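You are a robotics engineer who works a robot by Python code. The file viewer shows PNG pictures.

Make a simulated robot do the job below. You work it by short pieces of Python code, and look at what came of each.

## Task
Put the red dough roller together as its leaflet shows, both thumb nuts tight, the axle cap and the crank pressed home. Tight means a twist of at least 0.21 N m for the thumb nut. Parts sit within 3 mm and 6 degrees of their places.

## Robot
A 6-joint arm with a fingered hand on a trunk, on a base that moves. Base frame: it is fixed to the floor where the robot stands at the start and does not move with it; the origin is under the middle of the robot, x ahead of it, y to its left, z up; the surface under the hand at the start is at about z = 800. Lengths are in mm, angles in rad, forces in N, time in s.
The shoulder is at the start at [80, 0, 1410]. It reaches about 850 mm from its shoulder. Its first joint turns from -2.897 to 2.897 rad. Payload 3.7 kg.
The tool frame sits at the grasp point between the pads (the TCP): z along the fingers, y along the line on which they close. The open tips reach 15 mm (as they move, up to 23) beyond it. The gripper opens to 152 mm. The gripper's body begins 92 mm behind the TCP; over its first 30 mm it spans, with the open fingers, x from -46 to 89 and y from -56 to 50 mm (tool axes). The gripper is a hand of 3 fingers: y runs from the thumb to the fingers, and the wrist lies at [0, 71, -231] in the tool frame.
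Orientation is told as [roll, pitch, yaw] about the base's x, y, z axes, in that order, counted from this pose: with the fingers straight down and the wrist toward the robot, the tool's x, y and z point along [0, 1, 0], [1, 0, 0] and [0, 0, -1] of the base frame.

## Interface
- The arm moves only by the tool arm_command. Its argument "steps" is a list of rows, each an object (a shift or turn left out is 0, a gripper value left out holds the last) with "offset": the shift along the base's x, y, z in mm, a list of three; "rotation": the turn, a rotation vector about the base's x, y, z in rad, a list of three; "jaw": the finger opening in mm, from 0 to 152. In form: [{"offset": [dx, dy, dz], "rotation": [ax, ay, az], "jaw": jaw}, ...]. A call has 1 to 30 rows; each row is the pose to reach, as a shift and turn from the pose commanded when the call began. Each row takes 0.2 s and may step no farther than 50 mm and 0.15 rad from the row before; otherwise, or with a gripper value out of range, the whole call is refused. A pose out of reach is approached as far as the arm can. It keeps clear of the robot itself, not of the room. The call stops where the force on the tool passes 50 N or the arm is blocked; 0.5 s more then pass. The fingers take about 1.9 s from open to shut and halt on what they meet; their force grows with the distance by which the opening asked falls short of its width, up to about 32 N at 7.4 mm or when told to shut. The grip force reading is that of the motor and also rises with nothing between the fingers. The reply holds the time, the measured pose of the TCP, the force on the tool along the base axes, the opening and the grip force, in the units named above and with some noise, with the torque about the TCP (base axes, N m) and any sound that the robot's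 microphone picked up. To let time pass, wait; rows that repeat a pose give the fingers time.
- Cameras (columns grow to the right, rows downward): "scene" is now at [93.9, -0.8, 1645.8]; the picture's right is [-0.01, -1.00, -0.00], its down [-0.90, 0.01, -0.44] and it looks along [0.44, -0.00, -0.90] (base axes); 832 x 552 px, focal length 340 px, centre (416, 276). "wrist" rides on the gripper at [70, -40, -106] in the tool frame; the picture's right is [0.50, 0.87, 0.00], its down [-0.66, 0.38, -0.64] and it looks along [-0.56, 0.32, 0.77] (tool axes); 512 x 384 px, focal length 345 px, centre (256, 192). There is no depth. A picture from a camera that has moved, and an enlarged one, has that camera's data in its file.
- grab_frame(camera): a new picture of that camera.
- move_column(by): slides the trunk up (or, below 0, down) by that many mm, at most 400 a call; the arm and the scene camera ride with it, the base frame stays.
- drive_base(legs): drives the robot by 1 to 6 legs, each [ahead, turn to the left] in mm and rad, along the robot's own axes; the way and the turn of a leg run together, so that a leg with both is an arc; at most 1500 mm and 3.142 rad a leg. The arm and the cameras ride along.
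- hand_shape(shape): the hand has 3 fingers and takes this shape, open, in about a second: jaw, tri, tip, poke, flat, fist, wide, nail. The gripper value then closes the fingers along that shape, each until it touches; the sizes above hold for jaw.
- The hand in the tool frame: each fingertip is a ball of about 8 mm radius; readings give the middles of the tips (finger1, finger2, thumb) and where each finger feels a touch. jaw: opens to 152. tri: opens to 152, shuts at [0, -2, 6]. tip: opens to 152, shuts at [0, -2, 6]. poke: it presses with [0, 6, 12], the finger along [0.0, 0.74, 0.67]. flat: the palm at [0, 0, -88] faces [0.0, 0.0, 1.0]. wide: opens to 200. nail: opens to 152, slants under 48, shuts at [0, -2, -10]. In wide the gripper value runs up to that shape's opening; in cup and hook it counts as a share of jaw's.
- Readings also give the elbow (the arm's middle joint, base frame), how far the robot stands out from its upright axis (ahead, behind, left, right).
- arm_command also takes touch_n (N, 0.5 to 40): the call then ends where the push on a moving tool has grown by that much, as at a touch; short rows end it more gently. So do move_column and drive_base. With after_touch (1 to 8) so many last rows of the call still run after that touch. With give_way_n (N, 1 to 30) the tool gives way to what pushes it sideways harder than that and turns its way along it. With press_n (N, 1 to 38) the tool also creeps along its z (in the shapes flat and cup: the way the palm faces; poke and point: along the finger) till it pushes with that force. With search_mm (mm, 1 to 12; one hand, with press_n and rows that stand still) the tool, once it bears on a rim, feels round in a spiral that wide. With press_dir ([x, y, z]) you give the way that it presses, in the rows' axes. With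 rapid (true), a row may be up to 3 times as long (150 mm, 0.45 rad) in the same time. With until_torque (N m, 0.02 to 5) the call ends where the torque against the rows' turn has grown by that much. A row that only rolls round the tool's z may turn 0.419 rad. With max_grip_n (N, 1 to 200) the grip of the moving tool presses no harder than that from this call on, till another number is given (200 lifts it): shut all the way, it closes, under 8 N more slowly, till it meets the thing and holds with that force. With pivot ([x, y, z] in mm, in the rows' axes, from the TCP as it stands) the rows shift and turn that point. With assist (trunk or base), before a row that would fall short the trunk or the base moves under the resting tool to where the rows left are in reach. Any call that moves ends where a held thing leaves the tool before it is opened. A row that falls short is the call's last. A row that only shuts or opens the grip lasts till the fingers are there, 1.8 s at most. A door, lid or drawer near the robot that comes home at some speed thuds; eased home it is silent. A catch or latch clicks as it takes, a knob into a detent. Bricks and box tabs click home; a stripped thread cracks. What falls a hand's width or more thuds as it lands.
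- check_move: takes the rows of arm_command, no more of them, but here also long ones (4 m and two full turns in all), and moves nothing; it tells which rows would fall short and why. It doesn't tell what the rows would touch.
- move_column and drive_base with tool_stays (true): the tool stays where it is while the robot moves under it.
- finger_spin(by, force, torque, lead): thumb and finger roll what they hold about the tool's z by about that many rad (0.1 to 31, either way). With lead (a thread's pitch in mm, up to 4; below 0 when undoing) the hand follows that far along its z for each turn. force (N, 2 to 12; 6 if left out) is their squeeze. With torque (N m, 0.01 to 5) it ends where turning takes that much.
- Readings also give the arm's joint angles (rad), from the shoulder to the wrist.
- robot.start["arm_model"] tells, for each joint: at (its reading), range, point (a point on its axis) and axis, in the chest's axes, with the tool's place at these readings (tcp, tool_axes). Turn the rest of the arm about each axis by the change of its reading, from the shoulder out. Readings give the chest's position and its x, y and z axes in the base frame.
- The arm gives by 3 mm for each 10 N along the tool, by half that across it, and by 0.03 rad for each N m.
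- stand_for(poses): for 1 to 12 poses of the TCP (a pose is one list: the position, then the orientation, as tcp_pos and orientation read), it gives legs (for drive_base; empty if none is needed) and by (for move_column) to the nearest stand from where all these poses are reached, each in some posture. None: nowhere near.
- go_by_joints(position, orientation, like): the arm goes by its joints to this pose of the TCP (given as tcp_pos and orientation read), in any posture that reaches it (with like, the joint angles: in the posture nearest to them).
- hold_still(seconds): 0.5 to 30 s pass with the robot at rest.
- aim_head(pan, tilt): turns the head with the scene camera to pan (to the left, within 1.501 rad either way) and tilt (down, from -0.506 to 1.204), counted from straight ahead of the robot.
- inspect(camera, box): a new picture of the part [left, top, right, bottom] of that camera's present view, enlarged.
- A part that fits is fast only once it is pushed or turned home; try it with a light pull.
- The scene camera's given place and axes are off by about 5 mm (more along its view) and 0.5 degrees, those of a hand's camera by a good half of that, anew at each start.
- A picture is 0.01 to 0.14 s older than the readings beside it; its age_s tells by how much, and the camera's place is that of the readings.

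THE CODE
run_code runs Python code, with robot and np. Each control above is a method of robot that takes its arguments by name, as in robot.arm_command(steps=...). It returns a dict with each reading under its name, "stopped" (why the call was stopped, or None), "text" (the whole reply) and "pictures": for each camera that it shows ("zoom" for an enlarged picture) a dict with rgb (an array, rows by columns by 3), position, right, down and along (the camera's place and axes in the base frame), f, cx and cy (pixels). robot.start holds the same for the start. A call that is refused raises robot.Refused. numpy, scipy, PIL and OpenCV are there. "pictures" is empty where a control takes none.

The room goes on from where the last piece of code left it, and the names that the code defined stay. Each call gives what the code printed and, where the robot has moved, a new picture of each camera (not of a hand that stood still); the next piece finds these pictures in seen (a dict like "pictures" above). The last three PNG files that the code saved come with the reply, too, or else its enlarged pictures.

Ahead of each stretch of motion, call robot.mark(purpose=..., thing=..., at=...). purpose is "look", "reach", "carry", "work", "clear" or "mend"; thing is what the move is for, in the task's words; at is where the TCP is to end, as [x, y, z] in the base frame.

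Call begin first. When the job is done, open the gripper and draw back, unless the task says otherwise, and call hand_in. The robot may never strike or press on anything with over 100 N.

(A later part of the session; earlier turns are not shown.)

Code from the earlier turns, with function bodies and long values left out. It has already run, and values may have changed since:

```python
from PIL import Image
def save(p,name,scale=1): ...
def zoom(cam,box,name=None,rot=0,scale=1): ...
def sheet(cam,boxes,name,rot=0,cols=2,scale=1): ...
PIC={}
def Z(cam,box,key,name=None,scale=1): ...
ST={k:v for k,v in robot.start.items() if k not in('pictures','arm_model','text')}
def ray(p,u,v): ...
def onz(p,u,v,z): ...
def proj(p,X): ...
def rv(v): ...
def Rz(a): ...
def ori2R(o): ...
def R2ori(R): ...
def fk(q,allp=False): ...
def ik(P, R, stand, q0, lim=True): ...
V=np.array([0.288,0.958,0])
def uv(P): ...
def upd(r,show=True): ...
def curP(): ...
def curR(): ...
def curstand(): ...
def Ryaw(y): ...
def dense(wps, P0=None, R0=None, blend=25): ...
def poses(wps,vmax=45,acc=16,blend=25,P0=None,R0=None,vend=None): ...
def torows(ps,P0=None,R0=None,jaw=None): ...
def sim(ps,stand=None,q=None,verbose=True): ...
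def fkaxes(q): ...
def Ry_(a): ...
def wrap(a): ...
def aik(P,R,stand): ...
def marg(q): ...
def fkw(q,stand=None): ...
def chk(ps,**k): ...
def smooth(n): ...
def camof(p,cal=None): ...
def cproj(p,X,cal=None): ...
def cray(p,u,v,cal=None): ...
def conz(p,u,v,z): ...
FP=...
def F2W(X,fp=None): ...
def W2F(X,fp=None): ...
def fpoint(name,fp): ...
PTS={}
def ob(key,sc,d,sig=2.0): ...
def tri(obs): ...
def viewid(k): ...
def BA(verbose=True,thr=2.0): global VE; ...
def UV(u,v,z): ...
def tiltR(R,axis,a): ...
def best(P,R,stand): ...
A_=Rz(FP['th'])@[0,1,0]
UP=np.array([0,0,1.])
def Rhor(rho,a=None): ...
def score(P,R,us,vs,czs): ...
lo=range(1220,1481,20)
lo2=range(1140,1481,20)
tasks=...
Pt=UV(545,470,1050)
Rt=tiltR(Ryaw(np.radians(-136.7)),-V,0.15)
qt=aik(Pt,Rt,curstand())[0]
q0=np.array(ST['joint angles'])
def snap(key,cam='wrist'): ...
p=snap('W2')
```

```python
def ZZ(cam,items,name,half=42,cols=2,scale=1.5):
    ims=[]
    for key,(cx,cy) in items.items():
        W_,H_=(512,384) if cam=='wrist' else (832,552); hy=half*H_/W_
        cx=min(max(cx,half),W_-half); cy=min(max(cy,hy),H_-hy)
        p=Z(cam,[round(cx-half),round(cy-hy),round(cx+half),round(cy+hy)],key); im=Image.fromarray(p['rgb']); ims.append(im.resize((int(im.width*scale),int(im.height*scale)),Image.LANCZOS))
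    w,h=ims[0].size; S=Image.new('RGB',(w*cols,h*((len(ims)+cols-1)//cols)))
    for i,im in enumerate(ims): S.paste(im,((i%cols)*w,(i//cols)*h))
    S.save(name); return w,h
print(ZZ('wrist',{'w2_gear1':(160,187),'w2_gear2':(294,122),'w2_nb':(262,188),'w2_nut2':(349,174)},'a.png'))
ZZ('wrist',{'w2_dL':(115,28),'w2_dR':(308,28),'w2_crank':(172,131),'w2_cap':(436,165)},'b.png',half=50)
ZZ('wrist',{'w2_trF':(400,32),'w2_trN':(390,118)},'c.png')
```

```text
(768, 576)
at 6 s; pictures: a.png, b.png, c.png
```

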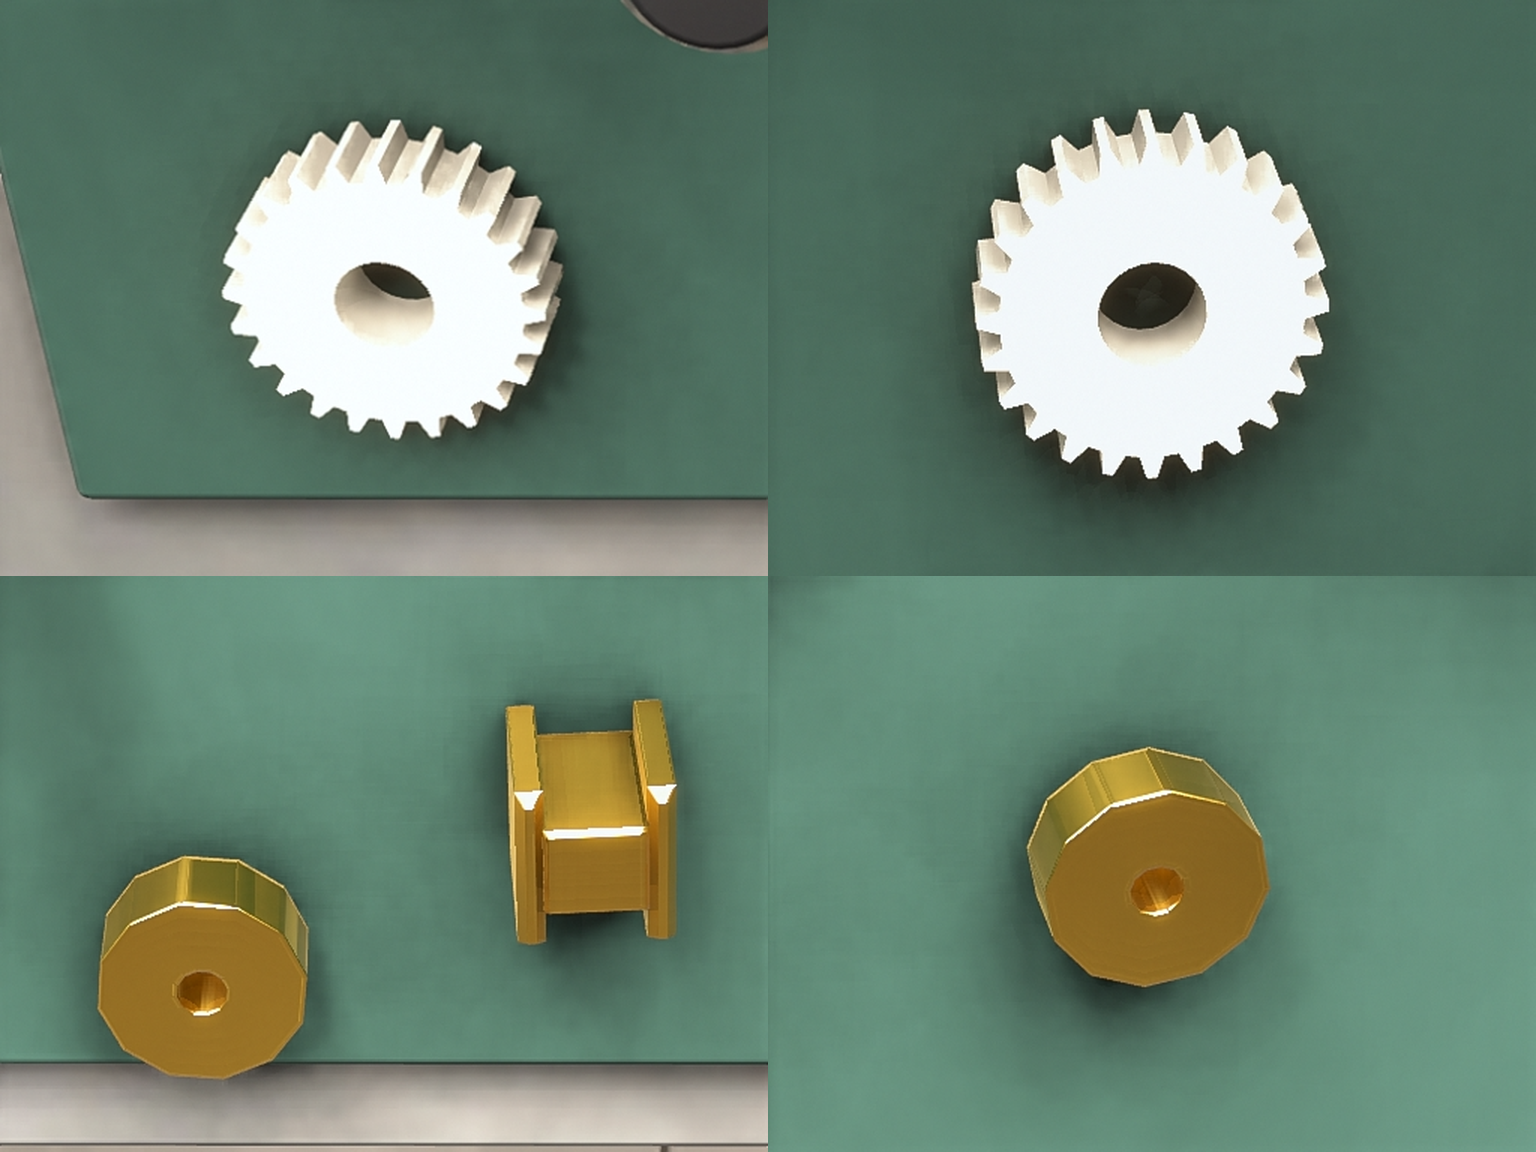

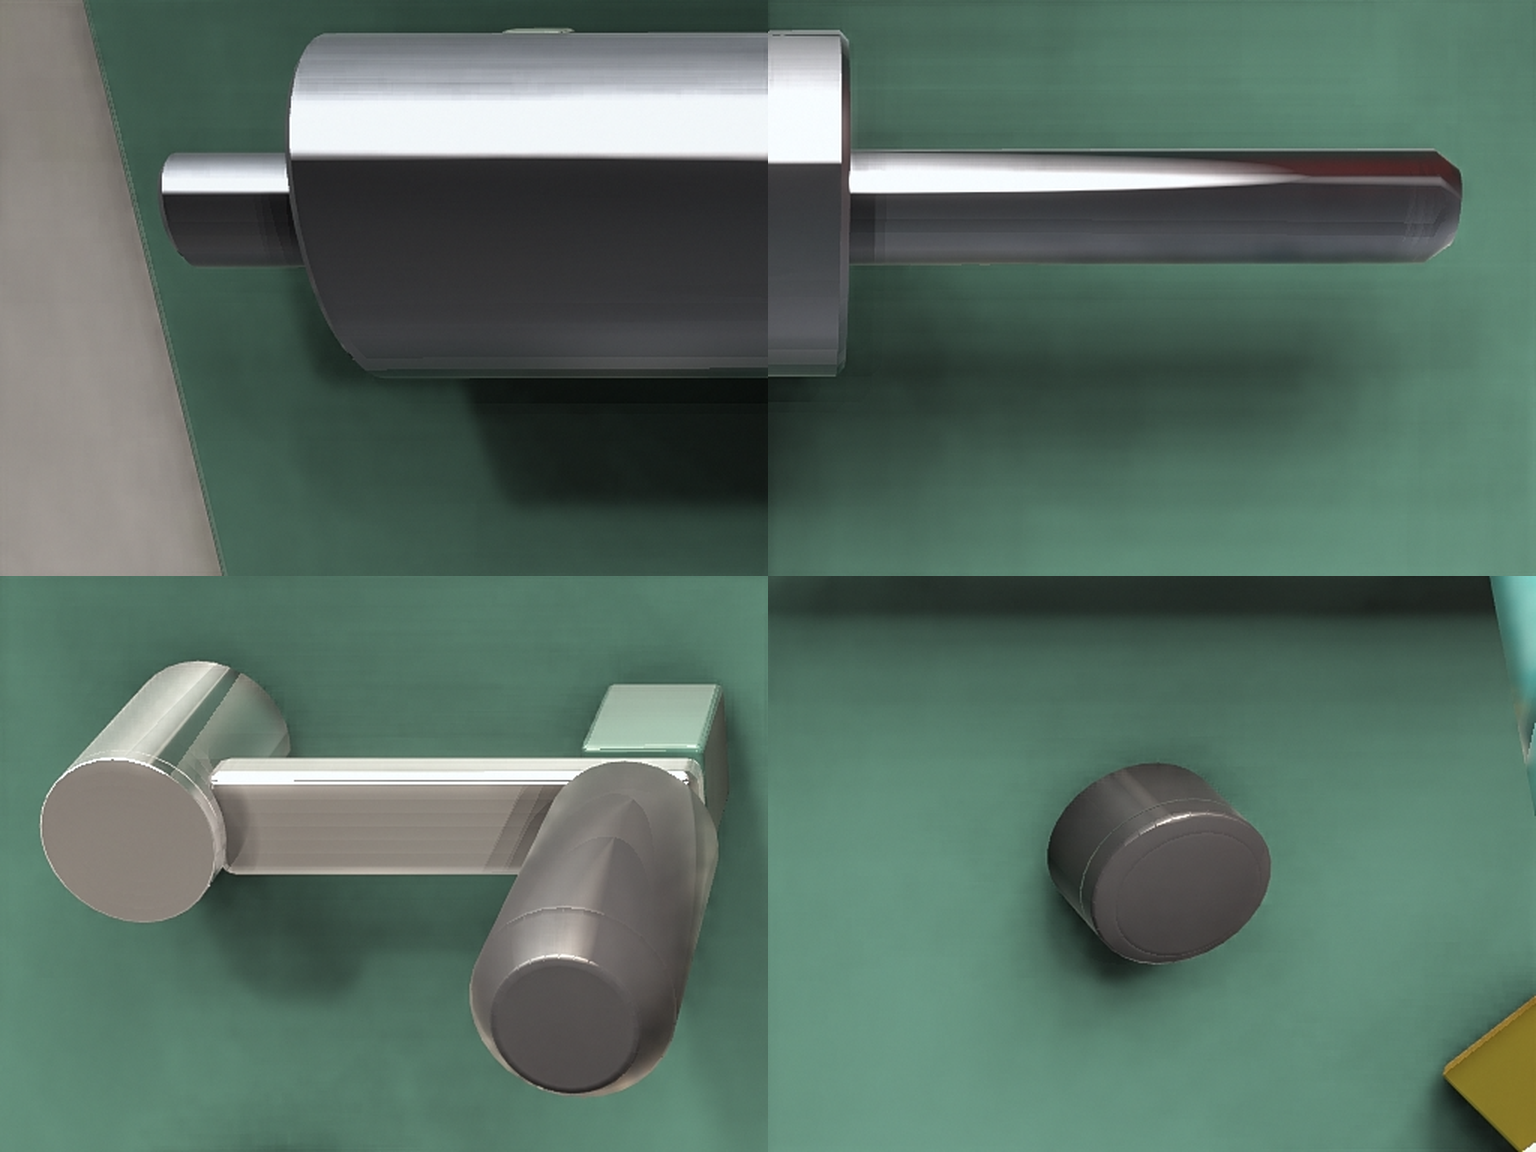

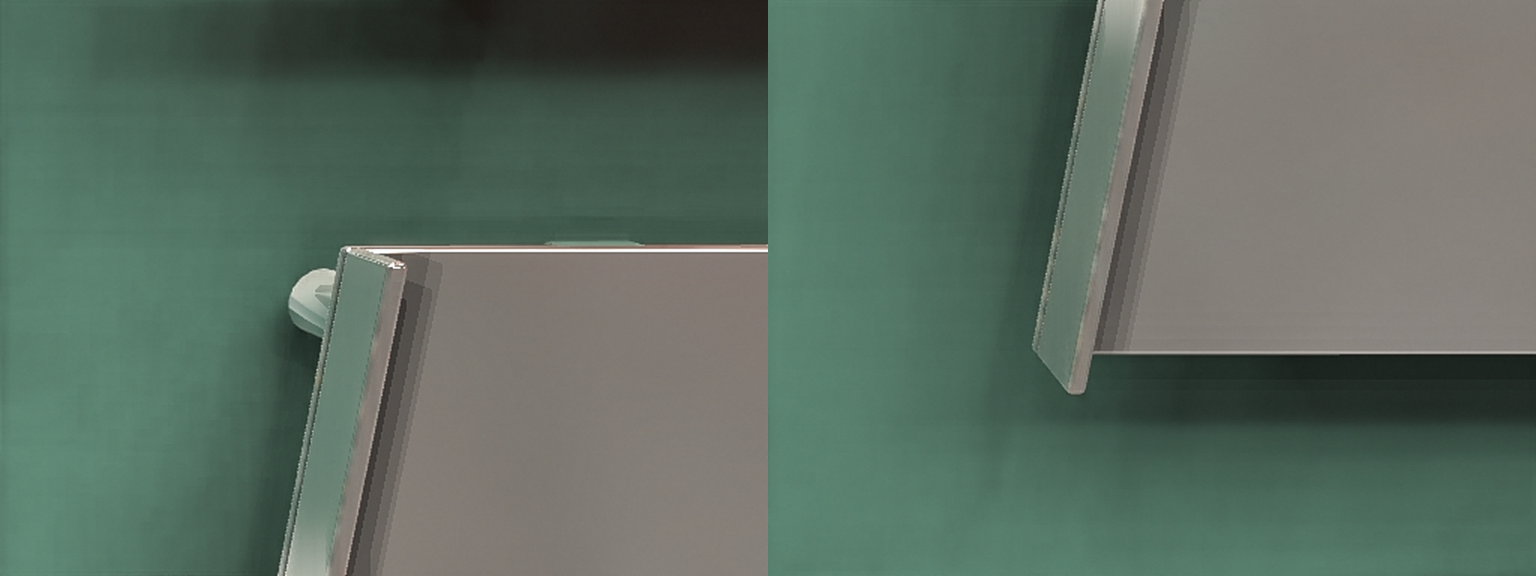

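```python
def obS(keys,d,sc=1.5,w=768,h=576,cols=2,sig=3):
    for n,(x,y) in d:
        i=int(y//h)*cols+int(x//w); ob(keys[i],sc,{n:(x%w,y%h)},sig)
obS(['w2_gear1','w2_gear2','w2_nb','w2_nut2'],[('gear1',(384,305)),('gear2',(1152,314)),('nut1',(203,992)),('nut2',(1157,891)),('blk1',(595,872)),('matNL',(82,494))])
obS(['w2_dL','w2_dR','w2_crank','w2_cap'],[('hub',(129,841)),('handle',(565,1026)),('cap',(1184,893)),('dR',(1450,206))])
obS(['w2_trF','w2_trN'],[('trFL',(397,266)),('trNL',(1077,392))])
ob('s0_left',1.5,{'gear1':(245,540),'gear2':(890,440),'nut1':(537,675),'nut2':(1022,683),'blk1':(744,627),'matNL':(27,636),'hub':(351,227),'handle':(491,164)},2)
ob('s0_rollers',1.5,{'dR':(1018,661)},2.5)
ob('s0_right',1.5,{'trFL':(447,229),'trNL':(366,409),'trFR':(785,316),'trNR':(719,508)},2)
ob('w1_tray',2.5,{'trFL':(884,185),'trNL':(343,171),'trFR':(785,875),'trNR':(369,868)},3)
BA()
for n,P in PTS.items(): print(n,P,uv(P))
def at(key,sc,x,y,z,w=768,h=576): return conz(PIC[key],(x%w)/sc,(y%h)/sc,z)
zr=PTS['dR'][2]
print('roller',[uv(at('w2_dL',1.5,x,y,zr)).round(1) for x,y in ((178,153),(188,265),(330,34),(375,377))],[uv(at('w2_dR',1.5,x,y,zr)).round(1) for x,y in ((848,150),(848,263),(845,33),(845,375),(1437,150),(1425,262))])
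z=PTS['blk1'][2];print('blk',[uv(at('w2_nb',1.5,x,y,z)).round(1) for x,y in ((514,793),(542,793),(647,787),(677,787),(517,943),(545,941),(648,937),(676,936),(545,833),(645,829),(545,912),(647,909))])
z=PTS['gear2'][2];print('gear',[np.linalg.norm(at('w2_gear2',1.5,x,y,z)-PTS['gear2']).round(1) for x,y in ((1153,478),(1328,305),(978,323),(1098,318),(1207,310),(1173,455))])
z=PTS['nut2'][2];print('nut',[np.linalg.norm(at('w2_nut2',1.5,x,y,z)-PTS['nut2']).round(1) for x,y in ((1146,987),(1269,887),(1045,897),(1168,791),(1131,893),(1183,890))])
z=PTS['hub'][2];print('hub',[np.linalg.norm(at('w2_crank',1.5,x,y,z)-PTS['hub']).round(1) for x,y in ((41,828),(143,922),(117,759))])
z=PTS['cap'][2];print('cap',[np.linalg.norm(at('w2_cap',1.5,x,y,z)-PTS['cap']).round(1) for x,y in ((1270,866),(1160,964))])
```

```text
cal {'scene': array([ 0.609,  0.168,  1.28 , -3.337, -4.55 , -0.687]), 'wrist': array([-0.634, -1.883, -3.222, -3.723, -7.099,  4.413])} sd [2.111 2.019 3.357 2.159 2.012 2.473 0.882 1.594 2.168 2.082 2.431 2.209]
{'x': (431.5, 1.3), 'y': (-198.7, 1.5), 'z': (809.5, 3.1), 'th': (-0.484, 0.003), 'yi': (75.3, 0.3), 't': (11.2, 0.2), 'hb': (12.5, 0.6), 'H': (144.9, 0.9), 's': (6.4, 0.3), 'zs': (73.9, 0.8), 'wp': (39.4, 0.3), 'c1': (7.3, 0.3), 'c1z': (7.5, 0.5), 'c2': (3.1, 0.3), 'wf': (55.3, 0.4), 'zk': (54.5, 0.9), 'xs': (20.0, 0.3), 'ys': (81.0, 0.4), 'zst': (161.1, 1.2), 'xk': (-31.6, 0.5), 'yk': (68.1, 0.5), 'zsk': (90.3, 0.9)}
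rms 0.4984924752836066 [('s1_frame', 'F.L.top.i.n', array([ 2.3, -0.9])), ('w1_frame', 'tabNR', array([-0. ,  2.5]))]
blk2 [432.972  79.186 838.92 ] [391.981 200.556 838.92 ]
cap [490.583 137.747 829.838] [430.307 273.249 829.838]
holeL [733.246 160.355 842.838] [656.267 364.795 842.838]
holeR [647.354  17.711 841.762] [615.064 203.405 841.762]
leafBL [625.526 -32.986 808.336] [608.754 148.551 808.336]
leafBR [ 506.136 -435.243  810.636] [ 610.228 -271.196  810.636]
matFR [702.294 -23.324 812.266] [679.515 179.916 812.266]
nut2 [509.31  234.826 829.589] [420.289 371.645 829.589]
plFL [ 477.301   99.385 1171.742] [ 428.632  232.673 1171.742]
plFR [689.748  -7.596 842.099] [662.966 191.37  842.099]
plNL [691.414 185.763 841.925] [608.875 377.088 841.925]
plNR [636.741   8.073 841.254] [607.673 191.115 841.254]
tabNR [ 221.073 -435.656  807.434] [ 337.257 -353.69   807.434]
blk1 [521.174 306.543 839.161] [411.    443.767 839.161]
dR [663.283 212.758 832.654] [574.151 394.847 832.654]
gear1 [555.871 448.277 825.445] [403.421 589.54  825.445]
gear2 [585.688 279.642 825.104] [480.552 436.575 825.104]
handle [618.804 363.198 906.989] [488.213 526.159 906.989]
hub [637.694 424.63  851.847] [488.618 590.452 851.847]
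matNL [534.239 507.94  812.541] [365.515 640.467 812.541]
nut1 [512.603 361.562 829.622] [386.943 494.006 829.622]
trFL [650.207 172.126 848.891] [573.326 352.156 848.891]
trFR [607.1    33.662 848.668] [571.907 207.093 848.668]
trNL [564.957 198.347 848.843] [484.105 352.724 848.843]
trNR [521.176  58.272 846.689] [482.504 205.923 846.689]
roller [array([581.9, 623.3, 832.7]), array([570.1, 625.2, 832.7]), array([593.7, 602.9, 832.7]), array([557.6, 606. , 832.7])] [array([580.5, 464.3, 832.7]), array([568.7, 464.2, 832.7]), array([592.3, 464.7, 832.7]), array([556.4, 464.5, 832.7]), array([579.8, 397.1, 832.7]), array([568.1, 397. , 832.7])]
blk [array([421.9, 454.4, 839.2]), array([421.9, 451. , 839.2]), array([422.7, 438.1, 839.2]), array([422.7, 434.5, 839.2]), array([400.2, 453.6, 839.2]), array([400.4, 450.1, 839.2]), array([401. , 437.1, 839.2]), array([401.1, 433.6, 839.2]), array([416.2, 450.4, 839.2]), array([416.7, 438.1, 839.2]), array([404.7, 450.2, 839.2]), array([405.1, 437.4, 839.2])]
gear [np.float64(20.8), np.float64(20.4), np.float64(20.2), np.float64(6.3), np.float64(6.4), np.float64(18.2)]
nut [np.float64(14.3), np.float64(13.9), np.float64(13.9), np.float64(13.8), np.float64(3.3), np.float64(3.2)]
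hub [np.float64(11.0), np.float64(11.1), np.float64(10.7)]
cap [np.float64(11.9), np.float64(12.1)]
at 6 s; pictures: none, as the robot has not moved
```

```python
print([uv(conz(PIC['W2'],x,219,809.5)).round(1) for x in (100,250,450)])
tgt=UV(42,135,0); h=np.arctan2(tgt[1],tgt[0]); d=np.hypot(*tgt[:2]); print(h,d)
robot.mark(purpose='reach',thing='dark roller',at=[float(x) for x in curP()])
r=upd(robot.drive_base(legs=[[0,float(h)],[float(d),0],[0,float(-0.15-h)]],tool_stays=True))
print(r['text'])
```

```text
[array([348.5, 680.4, 809.5]), array([347.5, 485.8, 809.5]), array([346.2, 229.2, 809.5])]
0.977145993582395 141.432500550616
t 27.1 stop: None | tcp [658.5, 288.6, 1049.7] ori [0.131, 0.071, -2.387] F [-0.1, -0.2, 0.7] T [0.0, 0.03, -0.02] w 151.7 gf 0.2
time_s: 27.1
tcp_pos: [658.5, 288.6, 1049.7]
orientation: [0.131, 0.071, -2.387]
contact_force: [-0.1, -0.2, 0.7]
wrist_torque: [0.0, 0.03, -0.02]
gripper_width: 151.7
grip_force: 0.2
shape: jaw
fingertips: [[73.7, 42.0, 5.8], [-72.5, 42.3, 5.5], [0.7, -83.8, 6.3]]
joint angles: [-0.532, 0.567, 0.0, 1.658, 0.183, -1.464, 2.745]
elbow: [360.4, 171.0, 1141.1]
trunk travel left (down, up): [-771.0, 69.0]
robot x, y, heading: [77.0, 115.7, -0.179]
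stands out: [627.0, 268.0, 357.0, 304.0]
chest position: [80.9, 114.0, 1410.0]
chest axes: [[0.9834, -0.1813, 0.0], [0.1813, 0.9834, -0.0001], [0.0001, 0.0001, 1.0]]
head pan, tilt: [-0.009, 1.114]
at 27 s; pictures: scene, wrist
```

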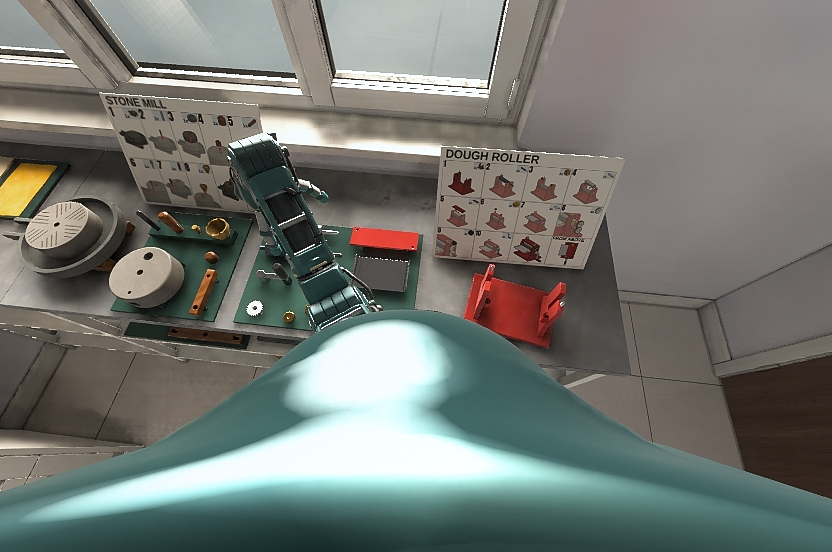

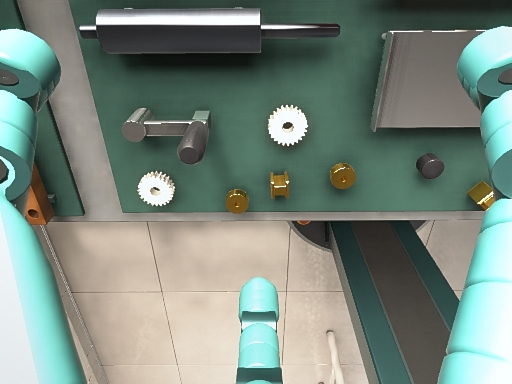

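```python
from PIL import ImageDraw
def frame_edges(fp=None):
    fp=fp or FP; E=[]
    for S in 'LR':
        loops={}
        for io in 'io':
            seq=[f'F.{S}.{a}.{io}.{n}' for a,n in (('foot','n'),('knee','n'),('ch','n'),('top','n'),('tops','n'),('slot','n'),('slot','f'),('tops','f'),('top','f'),('ch','f'),('knee','f'),('foot','f'))]
            loops[io]=[F2W(fpoint(s,fp)) for s in seq]
            E+=list(zip(loops[io][:-1],loops[io][1:]))
        E+=list(zip(loops['i'],loops['o']))
        E.append((F2W(fpoint(f'F.{S}.stud',fp)),F2W(fpoint(f'F.{S}.studb',fp))))
    return E
def circ(c,n,r,k=24):
    n=np.array(n,float);n/=np.linalg.norm(n);a=np.cross(n,[0.3,0.5,0.81]);a/=np.linalg.norm(a);b=np.cross(n,a)
    P=[np.array(c)+r*(a*np.cos(t)+b*np.sin(t)) for t in np.linspace(0,2*np.pi,k+1)]; return list(zip(P[:-1],P[1:]))
def overlay(p,pts=(),edges=(),scale=1.5,col=(0,255,0),edges2=()):
    im=Image.fromarray(p['rgb']); im=im.resize((int(im.width*scale),int(im.height*scale)),Image.LANCZOS); d=ImageDraw.Draw(im)
    o,M=camof(p)
    for X in pts:
        x,y=cproj(p,X)[0]*scale; d.line([x-6,y,x+6,y],fill=(255,0,255)); d.line([x,y-6,x,y+6],fill=(255,0,255))
    for E,c in ((edges,col),(edges2,(0,200,255))):
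      for a,b in E:
        if min((a-o)@M[:,2],(b-o)@M[:,2])<10: continue
        q=cproj(p,np.array([a,b]))*scale; d.line([*q[0],*q[1]],fill=c)
    return im
def tile(ims,name,cols=2):
    w=max(i.width for i in ims);h=max(i.height for i in ims); S=Image.new('RGB',(w*min(cols,len(ims)),h*((len(ims)+cols-1)//cols)))
    for i,im in enumerate(ims): S.paste(im,((i%cols)*w,(i//cols)*h))
    S.save(name)
ZZ('wrist',{'w3_gear1':(156,189),'w3_gear2':(288,125),'w3_nb':(257,190),'w3_blk2':(455,180)},'a.png')
tile([overlay(PIC[k],PTS.values()) for k in ('w3_gear1','w3_gear2','w3_nb','w3_blk2')],'a.png')
p=Z('scene',[450,258,590,352],'s3_frame'); overlay(p,[F2W(fpoint('F.L.sock',FP)),F2W(fpoint('F.R.sock',FP))],frame_edges(),2).save('b.png')
```

```text
at 27 s; pictures: a.png, b.png
```

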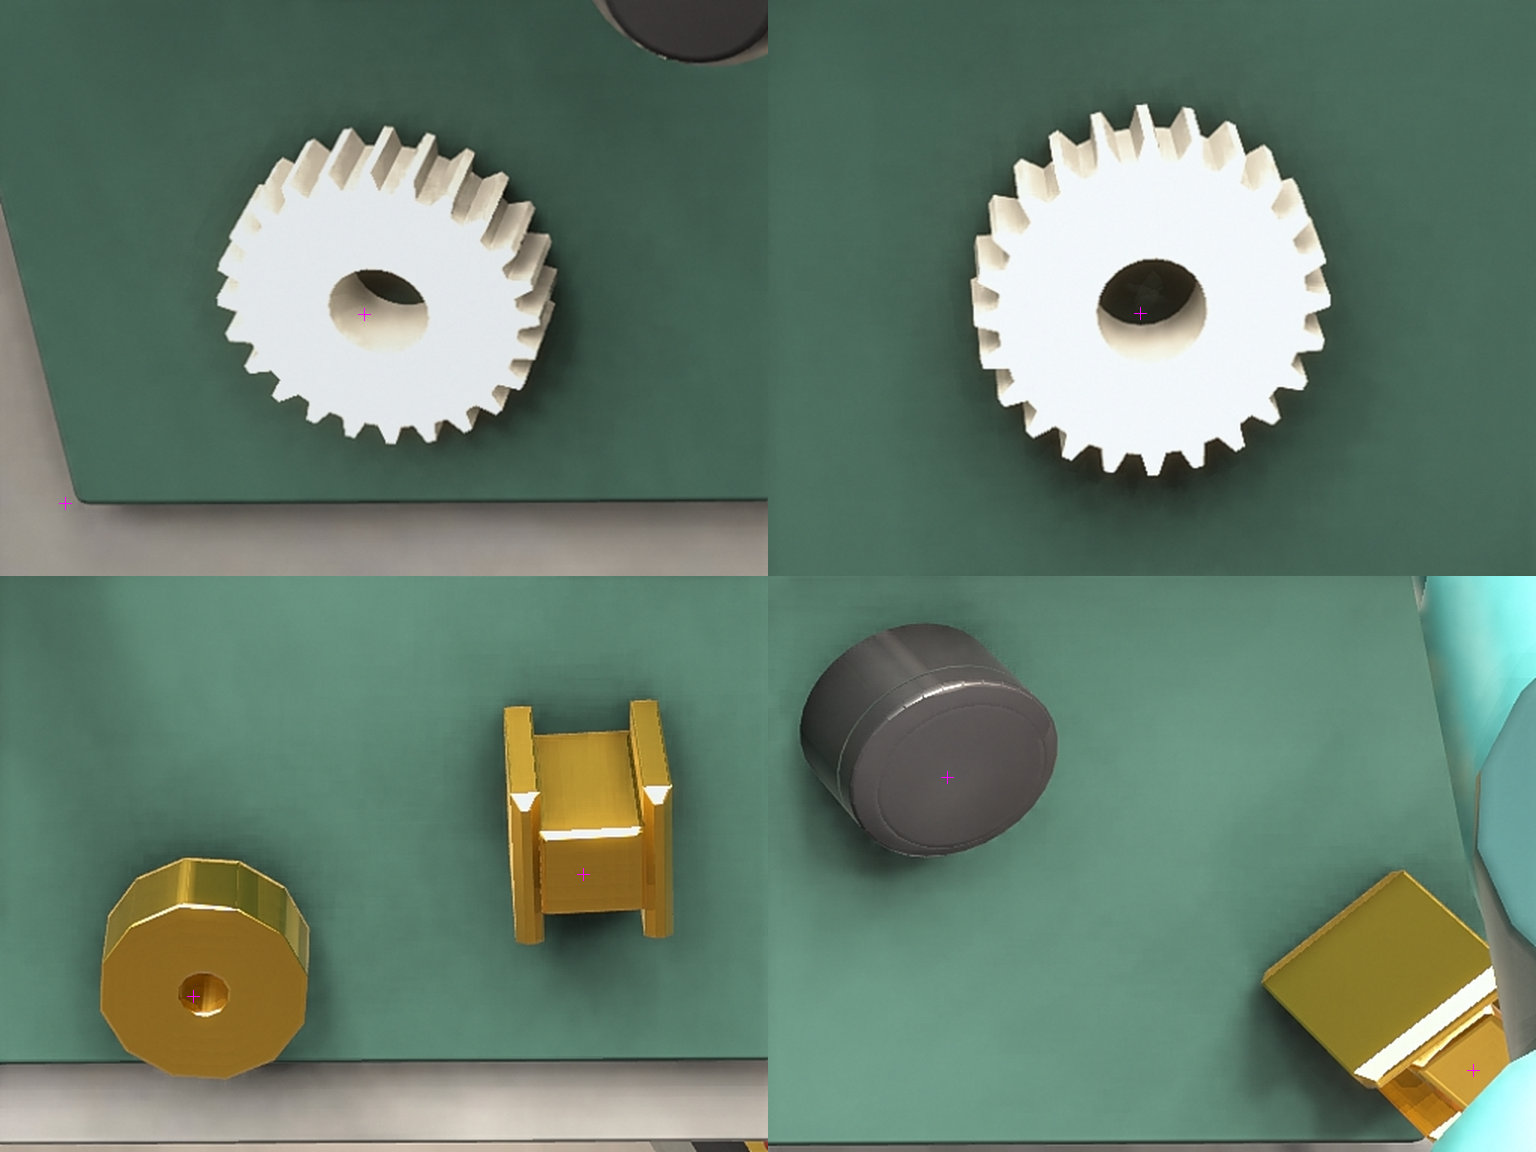

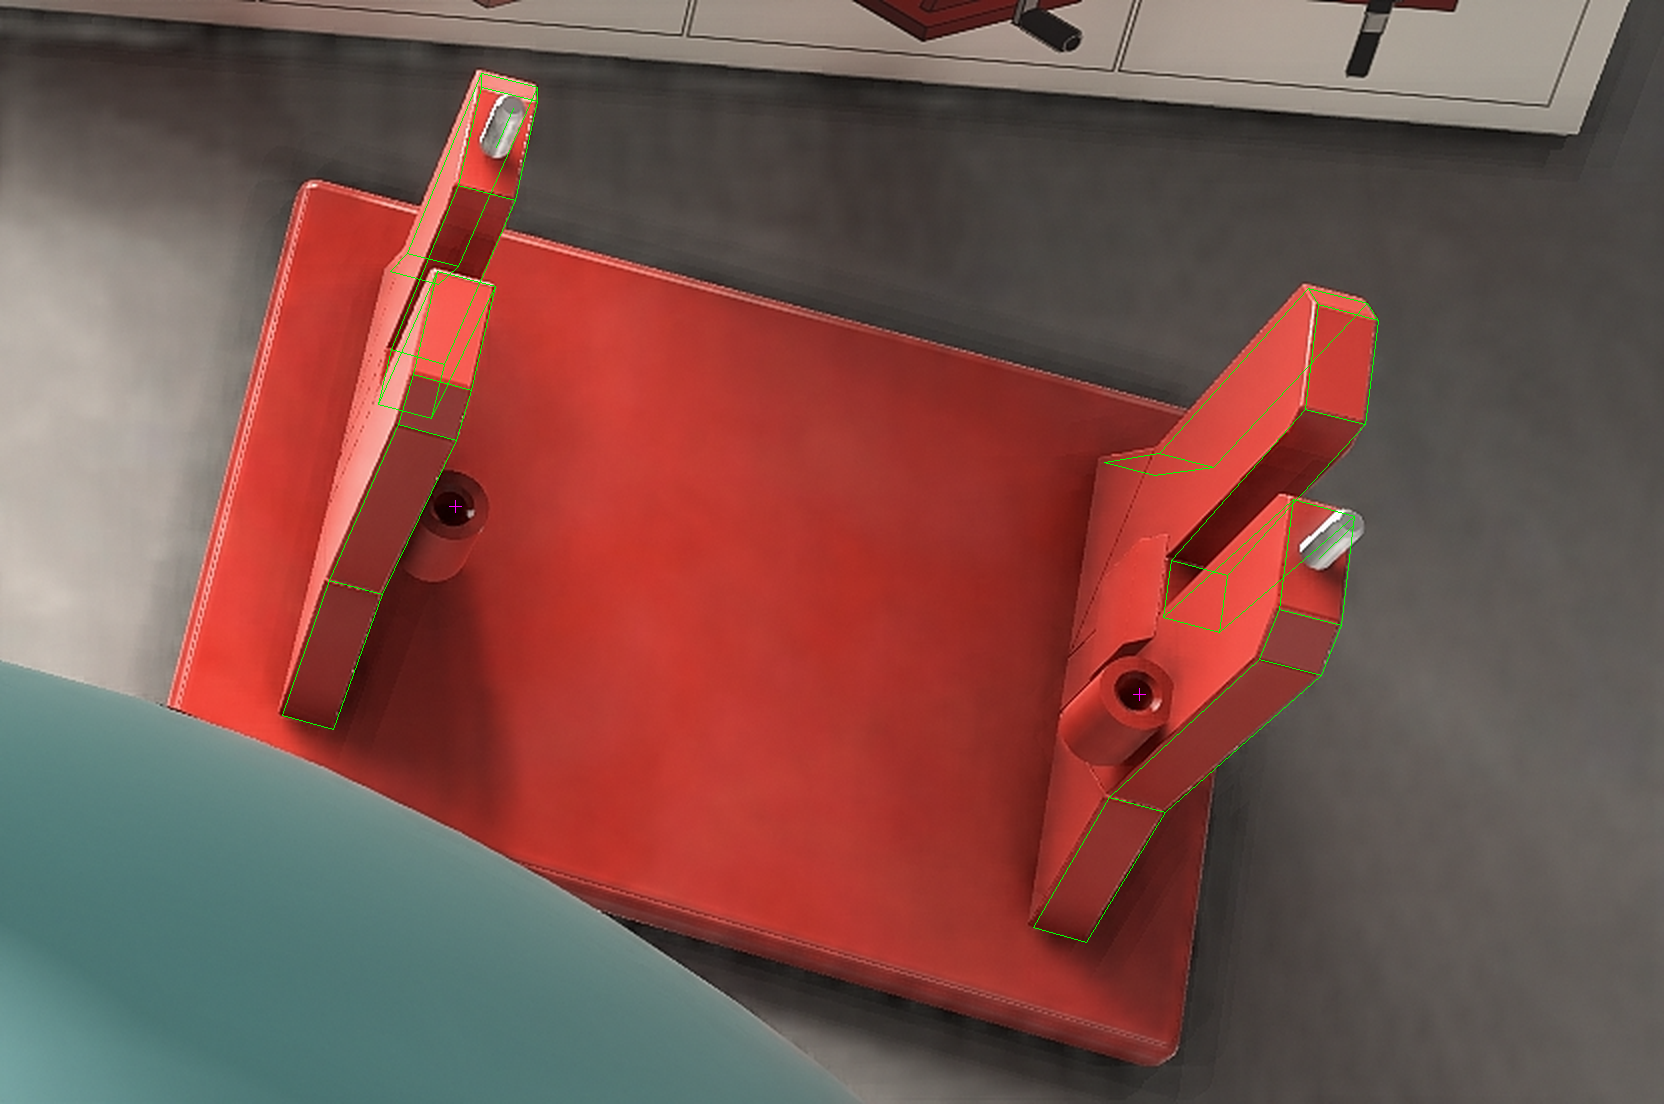

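```python
for i in range(6):
    r=robot.grab_frame(camera='wrist'); p=r['pictures']['wrist']; print(p['position'],np.round(p['along'],4).tolist(),np.round(p['right'],4).tolist(),p['age_s'])
print(r.keys())
for k in ('w3_gear1','w3_gear2','W2','w2_gear1'): p=PIC[k]; print(k,p['position'],np.round(p['along'],4).tolist(),np.round(p['right'],4).tolist(),p['f'],p['cx'],p['cy'])
CAMT=np.array([70,-40,-106.])
for k in ('W0','W1','W2','w3_gear1'):
    p=PIC[k];s=p['state'];R=ori2R(s['orientation']); print(R.T@(p['position']-s['tcp_pos']),R.T@p['along'],R.T@p['right'])
```

```text
[ 718.3  271.1 1167.6] [-0.4987, 0.1494, -0.8537] [-0.2928, -0.9562, 0.0037] 0.031
[ 718.3  271.1 1167.6] [-0.4987, 0.1494, -0.8537] [-0.2928, -0.9562, 0.0037] 0.031
[ 718.3  271.1 1167.6] [-0.4987, 0.1494, -0.8537] [-0.2928, -0.9562, 0.0037] 0.031
[ 718.3  271.1 1167.6] [-0.4987, 0.1494, -0.8537] [-0.2928, -0.9562, 0.0037] 0.031
[ 718.3  271.1 1167.6] [-0.4987, 0.1494, -0.8537] [-0.2928, -0.9562, 0.0037] 0.031
[ 718.3  271.1 1167.6] [-0.4987, 0.1494, -0.8537] [-0.2928, -0.9562, 0.0037] 0.031
dict_keys(['stopped', 'text', 'taken', 'pictures'])
w3_gear1 [ 718.3  271.1 1167.6] [-0.4987, 0.1494, -0.8537] [-0.2928, -0.9562, 0.0037] 2101.7 865.5 210.3
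w3_gear2 [ 718.3  271.1 1167.6] [-0.4987, 0.1494, -0.8537] [-0.2928, -0.9562, 0.0037] 2101.7 61.0 600.4
W2 [ 717.   276.4 1168.1] [-0.4977, 0.1562, -0.8533] [-0.2916, -0.9565, -0.005] 344.8 256.0 192.0
w2_gear1 [ 717.   276.4 1168.1] [-0.4977, 0.1562, -0.8533] [-0.2916, -0.9565, -0.005] 2101.7 841.1 222.5
[  72.092  -42.616 -107.787] [-0.557  0.324  0.764] [ 0.5    0.866 -0.003]
[  70.541  -40.557 -108.249] [-0.558  0.324  0.764] [ 0.5    0.866 -0.002]
[  68.812  -40.322 -108.678] [-0.559  0.321  0.765] [0.499 0.866 0.001]
[  68.321  -39.864 -107.358] [-0.555  0.321  0.767] [0.5   0.866 0.   ]
at 27 s; pictures: none, as the robot has not moved
```

```python
for i in range(4):
    r=robot.hold_still(seconds=0.5); upd(r,False); p=robot.grab_frame(camera='wrist')['pictures']['wrist']
    pf,Rf,_=fkw(np.array(r['joint angles']))
    print(r['tcp_pos'],r['orientation'],r['joint angles'],r['chest position'],'| cam',p['position'],np.round(p['along'],4).tolist(),np.round(p['right'],4).tolist(),'fk',pf,R2ori(Rf))
```

```text
[658.4, 288.6, 1049.5] [0.134, 0.071, -2.385] [-0.532, 0.565, 0.0, 1.658, 0.183, -1.463, 2.745] [80.9, 114.0, 1410.0] | cam [ 718.2  271.1 1167.3] [-0.4991, 0.1494, -0.8535] [-0.2926, -0.9562, 0.0037] fk [ 658.54   288.358 1048.683] [ 0.133  0.071 -2.386]
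[658.3, 288.6, 1049.5] [0.134, 0.071, -2.385] [-0.532, 0.565, 0.0, 1.658, 0.183, -1.463, 2.745] [80.9, 113.9, 1410.0] | cam [ 718.2  271.1 1167.3] [-0.4991, 0.1494, -0.8535] [-0.2926, -0.9562, 0.0038] fk [ 658.558  288.201 1048.683] [ 0.133  0.071 -2.386]
[658.4, 288.5, 1049.5] [0.134, 0.071, -2.385] [-0.532, 0.565, 0.0, 1.658, 0.183, -1.463, 2.745] [80.9, 113.9, 1410.0] | cam [ 718.2  271.  1167.4] [-0.499, 0.1495, -0.8536] [-0.2927, -0.9562, 0.0037] fk [ 658.558  288.201 1048.683] [ 0.133  0.071 -2.386]
[658.4, 288.5, 1049.5] [0.134, 0.071, -2.385] [-0.532, 0.565, 0.0, 1.658, 0.183, -1.463, 2.745] [80.9, 113.9, 1410.0] | cam [ 718.2  271.  1167.4] [-0.499, 0.1495, -0.8536] [-0.2927, -0.9562, 0.0037] fk [ 658.575  288.144 1048.683] [ 0.133  0.071 -2.386]
at 29 s; pictures: scene, wrist
```

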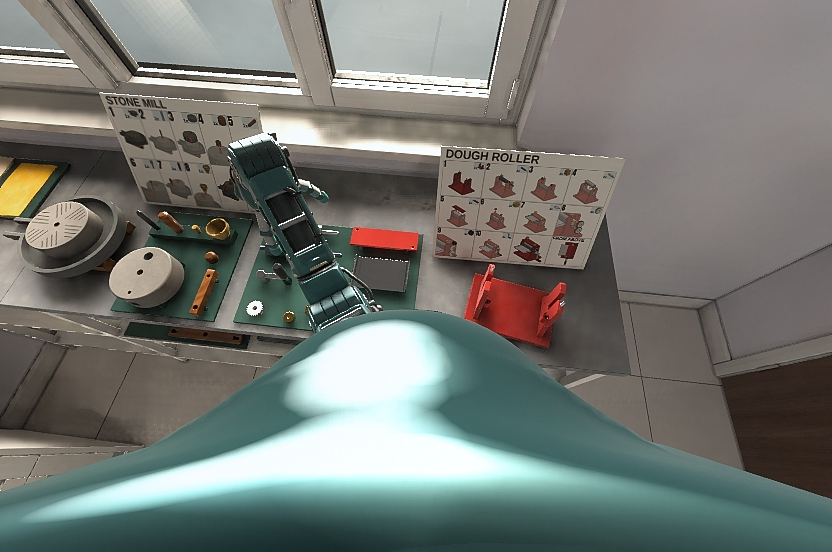

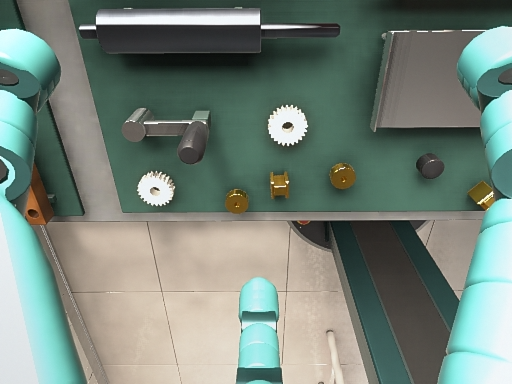

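```python
def run(ps,jaw=None,extra=0,check=True,show=True,**kw):
    rows=torows(ps,jaw=jaw); rows+= [dict(rows[-1]) for _ in range(extra)]
    assert len(rows)<=30,len(rows)
    if check:
        t=robot.check_move(steps=rows)['text']
        if not t.startswith('every row'): raise RuntimeError(t)
    return upd(robot.arm_command(steps=rows,**kw),show)
def go(wps,jaw=None,extra=0,check=True,vmax=45,acc=16,blend=25,vend=None,**kw):
    return run(poses(wps,vmax=vmax,acc=acc,blend=blend,vend=vend),jaw=jaw,extra=extra,check=check,**kw)
def mark(p,t,at): robot.mark(purpose=p,thing=t,at=[float(x) for x in at])
def col(by,**k): return upd(robot.move_column(by=float(by),**k))
Rg=Ryaw(-2.395); Pg=UV(583.9,535,832.7)
print(best(Pg,Rg,curstand()[:3]+(1280,)),best(Pg,Rg,curstand()[:3]+(1260,)))
mark('reach','dark roller',Pg)
go([(Pg+[0,0,205],Rg)],jaw=84,vmax=25,acc=10)
print(ST['fingertips'],ST['joint angles'],ST['chest position'])
```

```text
[-0.556  0.83   0.     0.827  0.28  -1.011  2.699] [-0.556  0.829  0.     0.904  0.268 -1.085  2.723]
t 30.6 stop: None | tcp [713.1, 345.0, 1038.0] ori [-0.004, -0.001, -2.4] F [-0.2, 0.6, 0.3] T [-0.02, -0.02, 0.01] w 89.7 gf 0.1
    {"joints allow a turn about the tool's z of": [0.175, -0.873]}
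[[45.7, 26.1, 6.6], [-45.2, 26.4, 5.8], [0.2, -53.8, 6.9]] [-0.557, 0.862, 0.0, 1.049, 0.246, -1.26, 2.78] [81.1, 114.0, 1410.0]
at 31 s; pictures: scene, wrist
```

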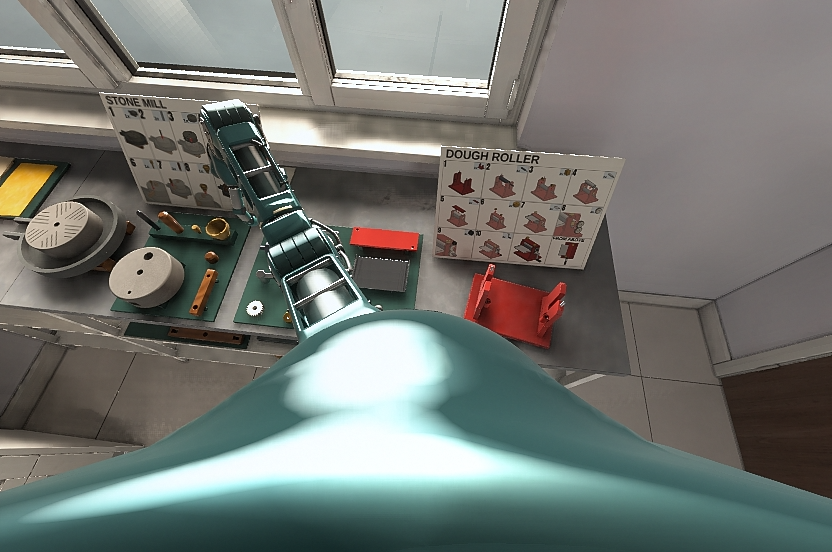

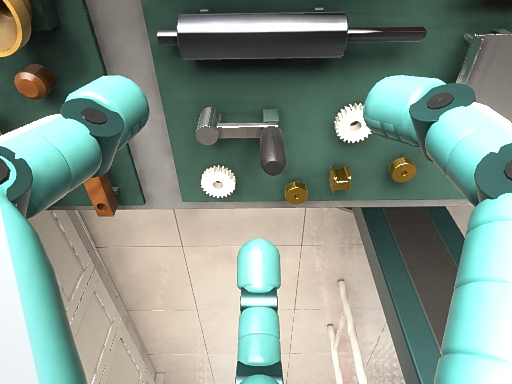

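```python
CR=np.array([0.5,0.866,0]);CA=np.array([-0.5575,0.3219,0.7652]);CD=np.cross(CA,CR)
def TC(p):
    # the picture's camera in the tool frame
    q=dict(p); q['position']=CAMT.copy(); q['right']=CR;q['down']=CD;q['along']=CA; return q
p=snap('W4'); save(p,'a.png',2.5)
t=TC(p)
for px in ((94,115),(2,168)):
    o,d=cray(t,*px); print(o+d*(8-o[0])/d[0])
overlay(t,[np.array(x) for x in ST['fingertips']]+[np.zeros(3)],sum([circ(x,np.array(x)-CAMT,8) for x in ST['fingertips']],[]),2.5).save('a.png')
print(robot.grab_frame(camera='wrist').get('taken'))
```

```text
[  8.    -59.901 -16.64 ]
[  8.    -68.032 -48.018]
at 31 s; pictures: a.png
```

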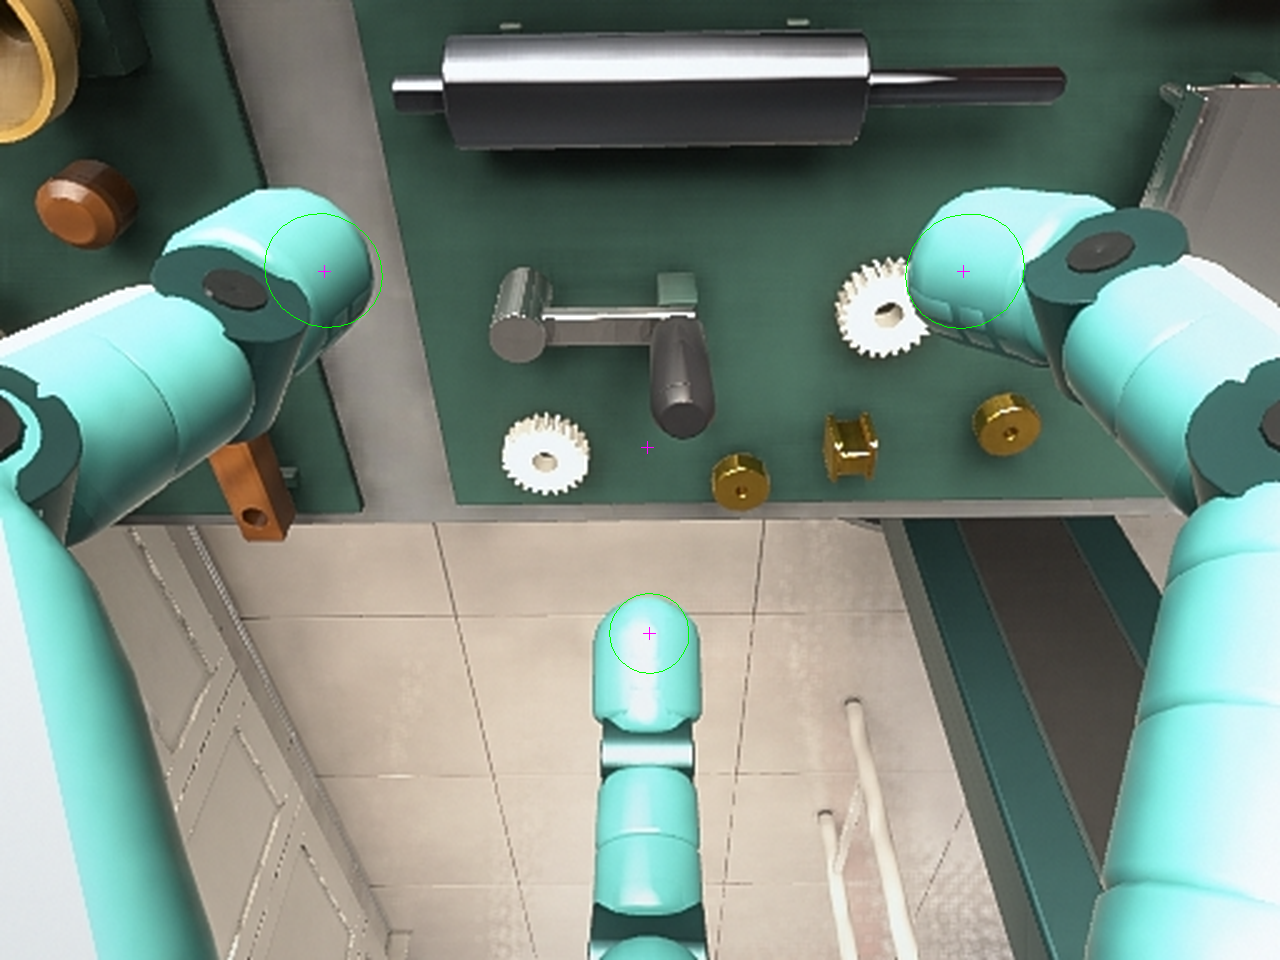

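```python
col(-140)
print(ST['fingertips'],ST['joint angles'],ST['chest position'])
p=snap('W5')
def roller_edges(c,a,L0,L1,r=18,view=None):
    # silhouette lines and end circles of a cylinder from c+a*L0 to c+a*L1
    E=circ(c+a*L0,a,r)+circ(c+a*L1,a,r)
    if view is not None:
        w=view-c; w=w-a*(w@a); D=np.linalg.norm(w); w/=D; s=np.cross(a,w); ca=r/D; sa=np.sqrt(1-ca*ca)
        for sg in (1,-1):
            o=r*(ca*w+sg*sa*s); E.append((c+a*L0+o,c+a*L1+o))
    return E
aR=Rz(-0.301)@[0,1,0]; cR=UV(575.2,538.3,832.7)
o=camof(p)[0]
overlay(p,PTS.values(),roller_edges(cR,aR,-74,74,18,o)+roller_edges(cR,aR,-143,88,5.9,o),2.5).save('a.png')
```

```text
t 32.8 stop: None | tcp [712.8, 345.4, 898.6] ori [-0.001, 0.002, -2.399] F [0.4, -0.3, 0.5] T [0.01, -0.02, 0.0] w 83.4 gf 0.0
[[42.6, 24.6, 5.9], [-42.5, 25.2, 5.5], [-0.6, -50.0, 5.5]] [-0.555, 0.86, 0.0, 1.056, 0.246, -1.264, 2.78] [81.1, 114.0, 1270.4]
at 33 s; pictures: scene, wrist, a.png
```

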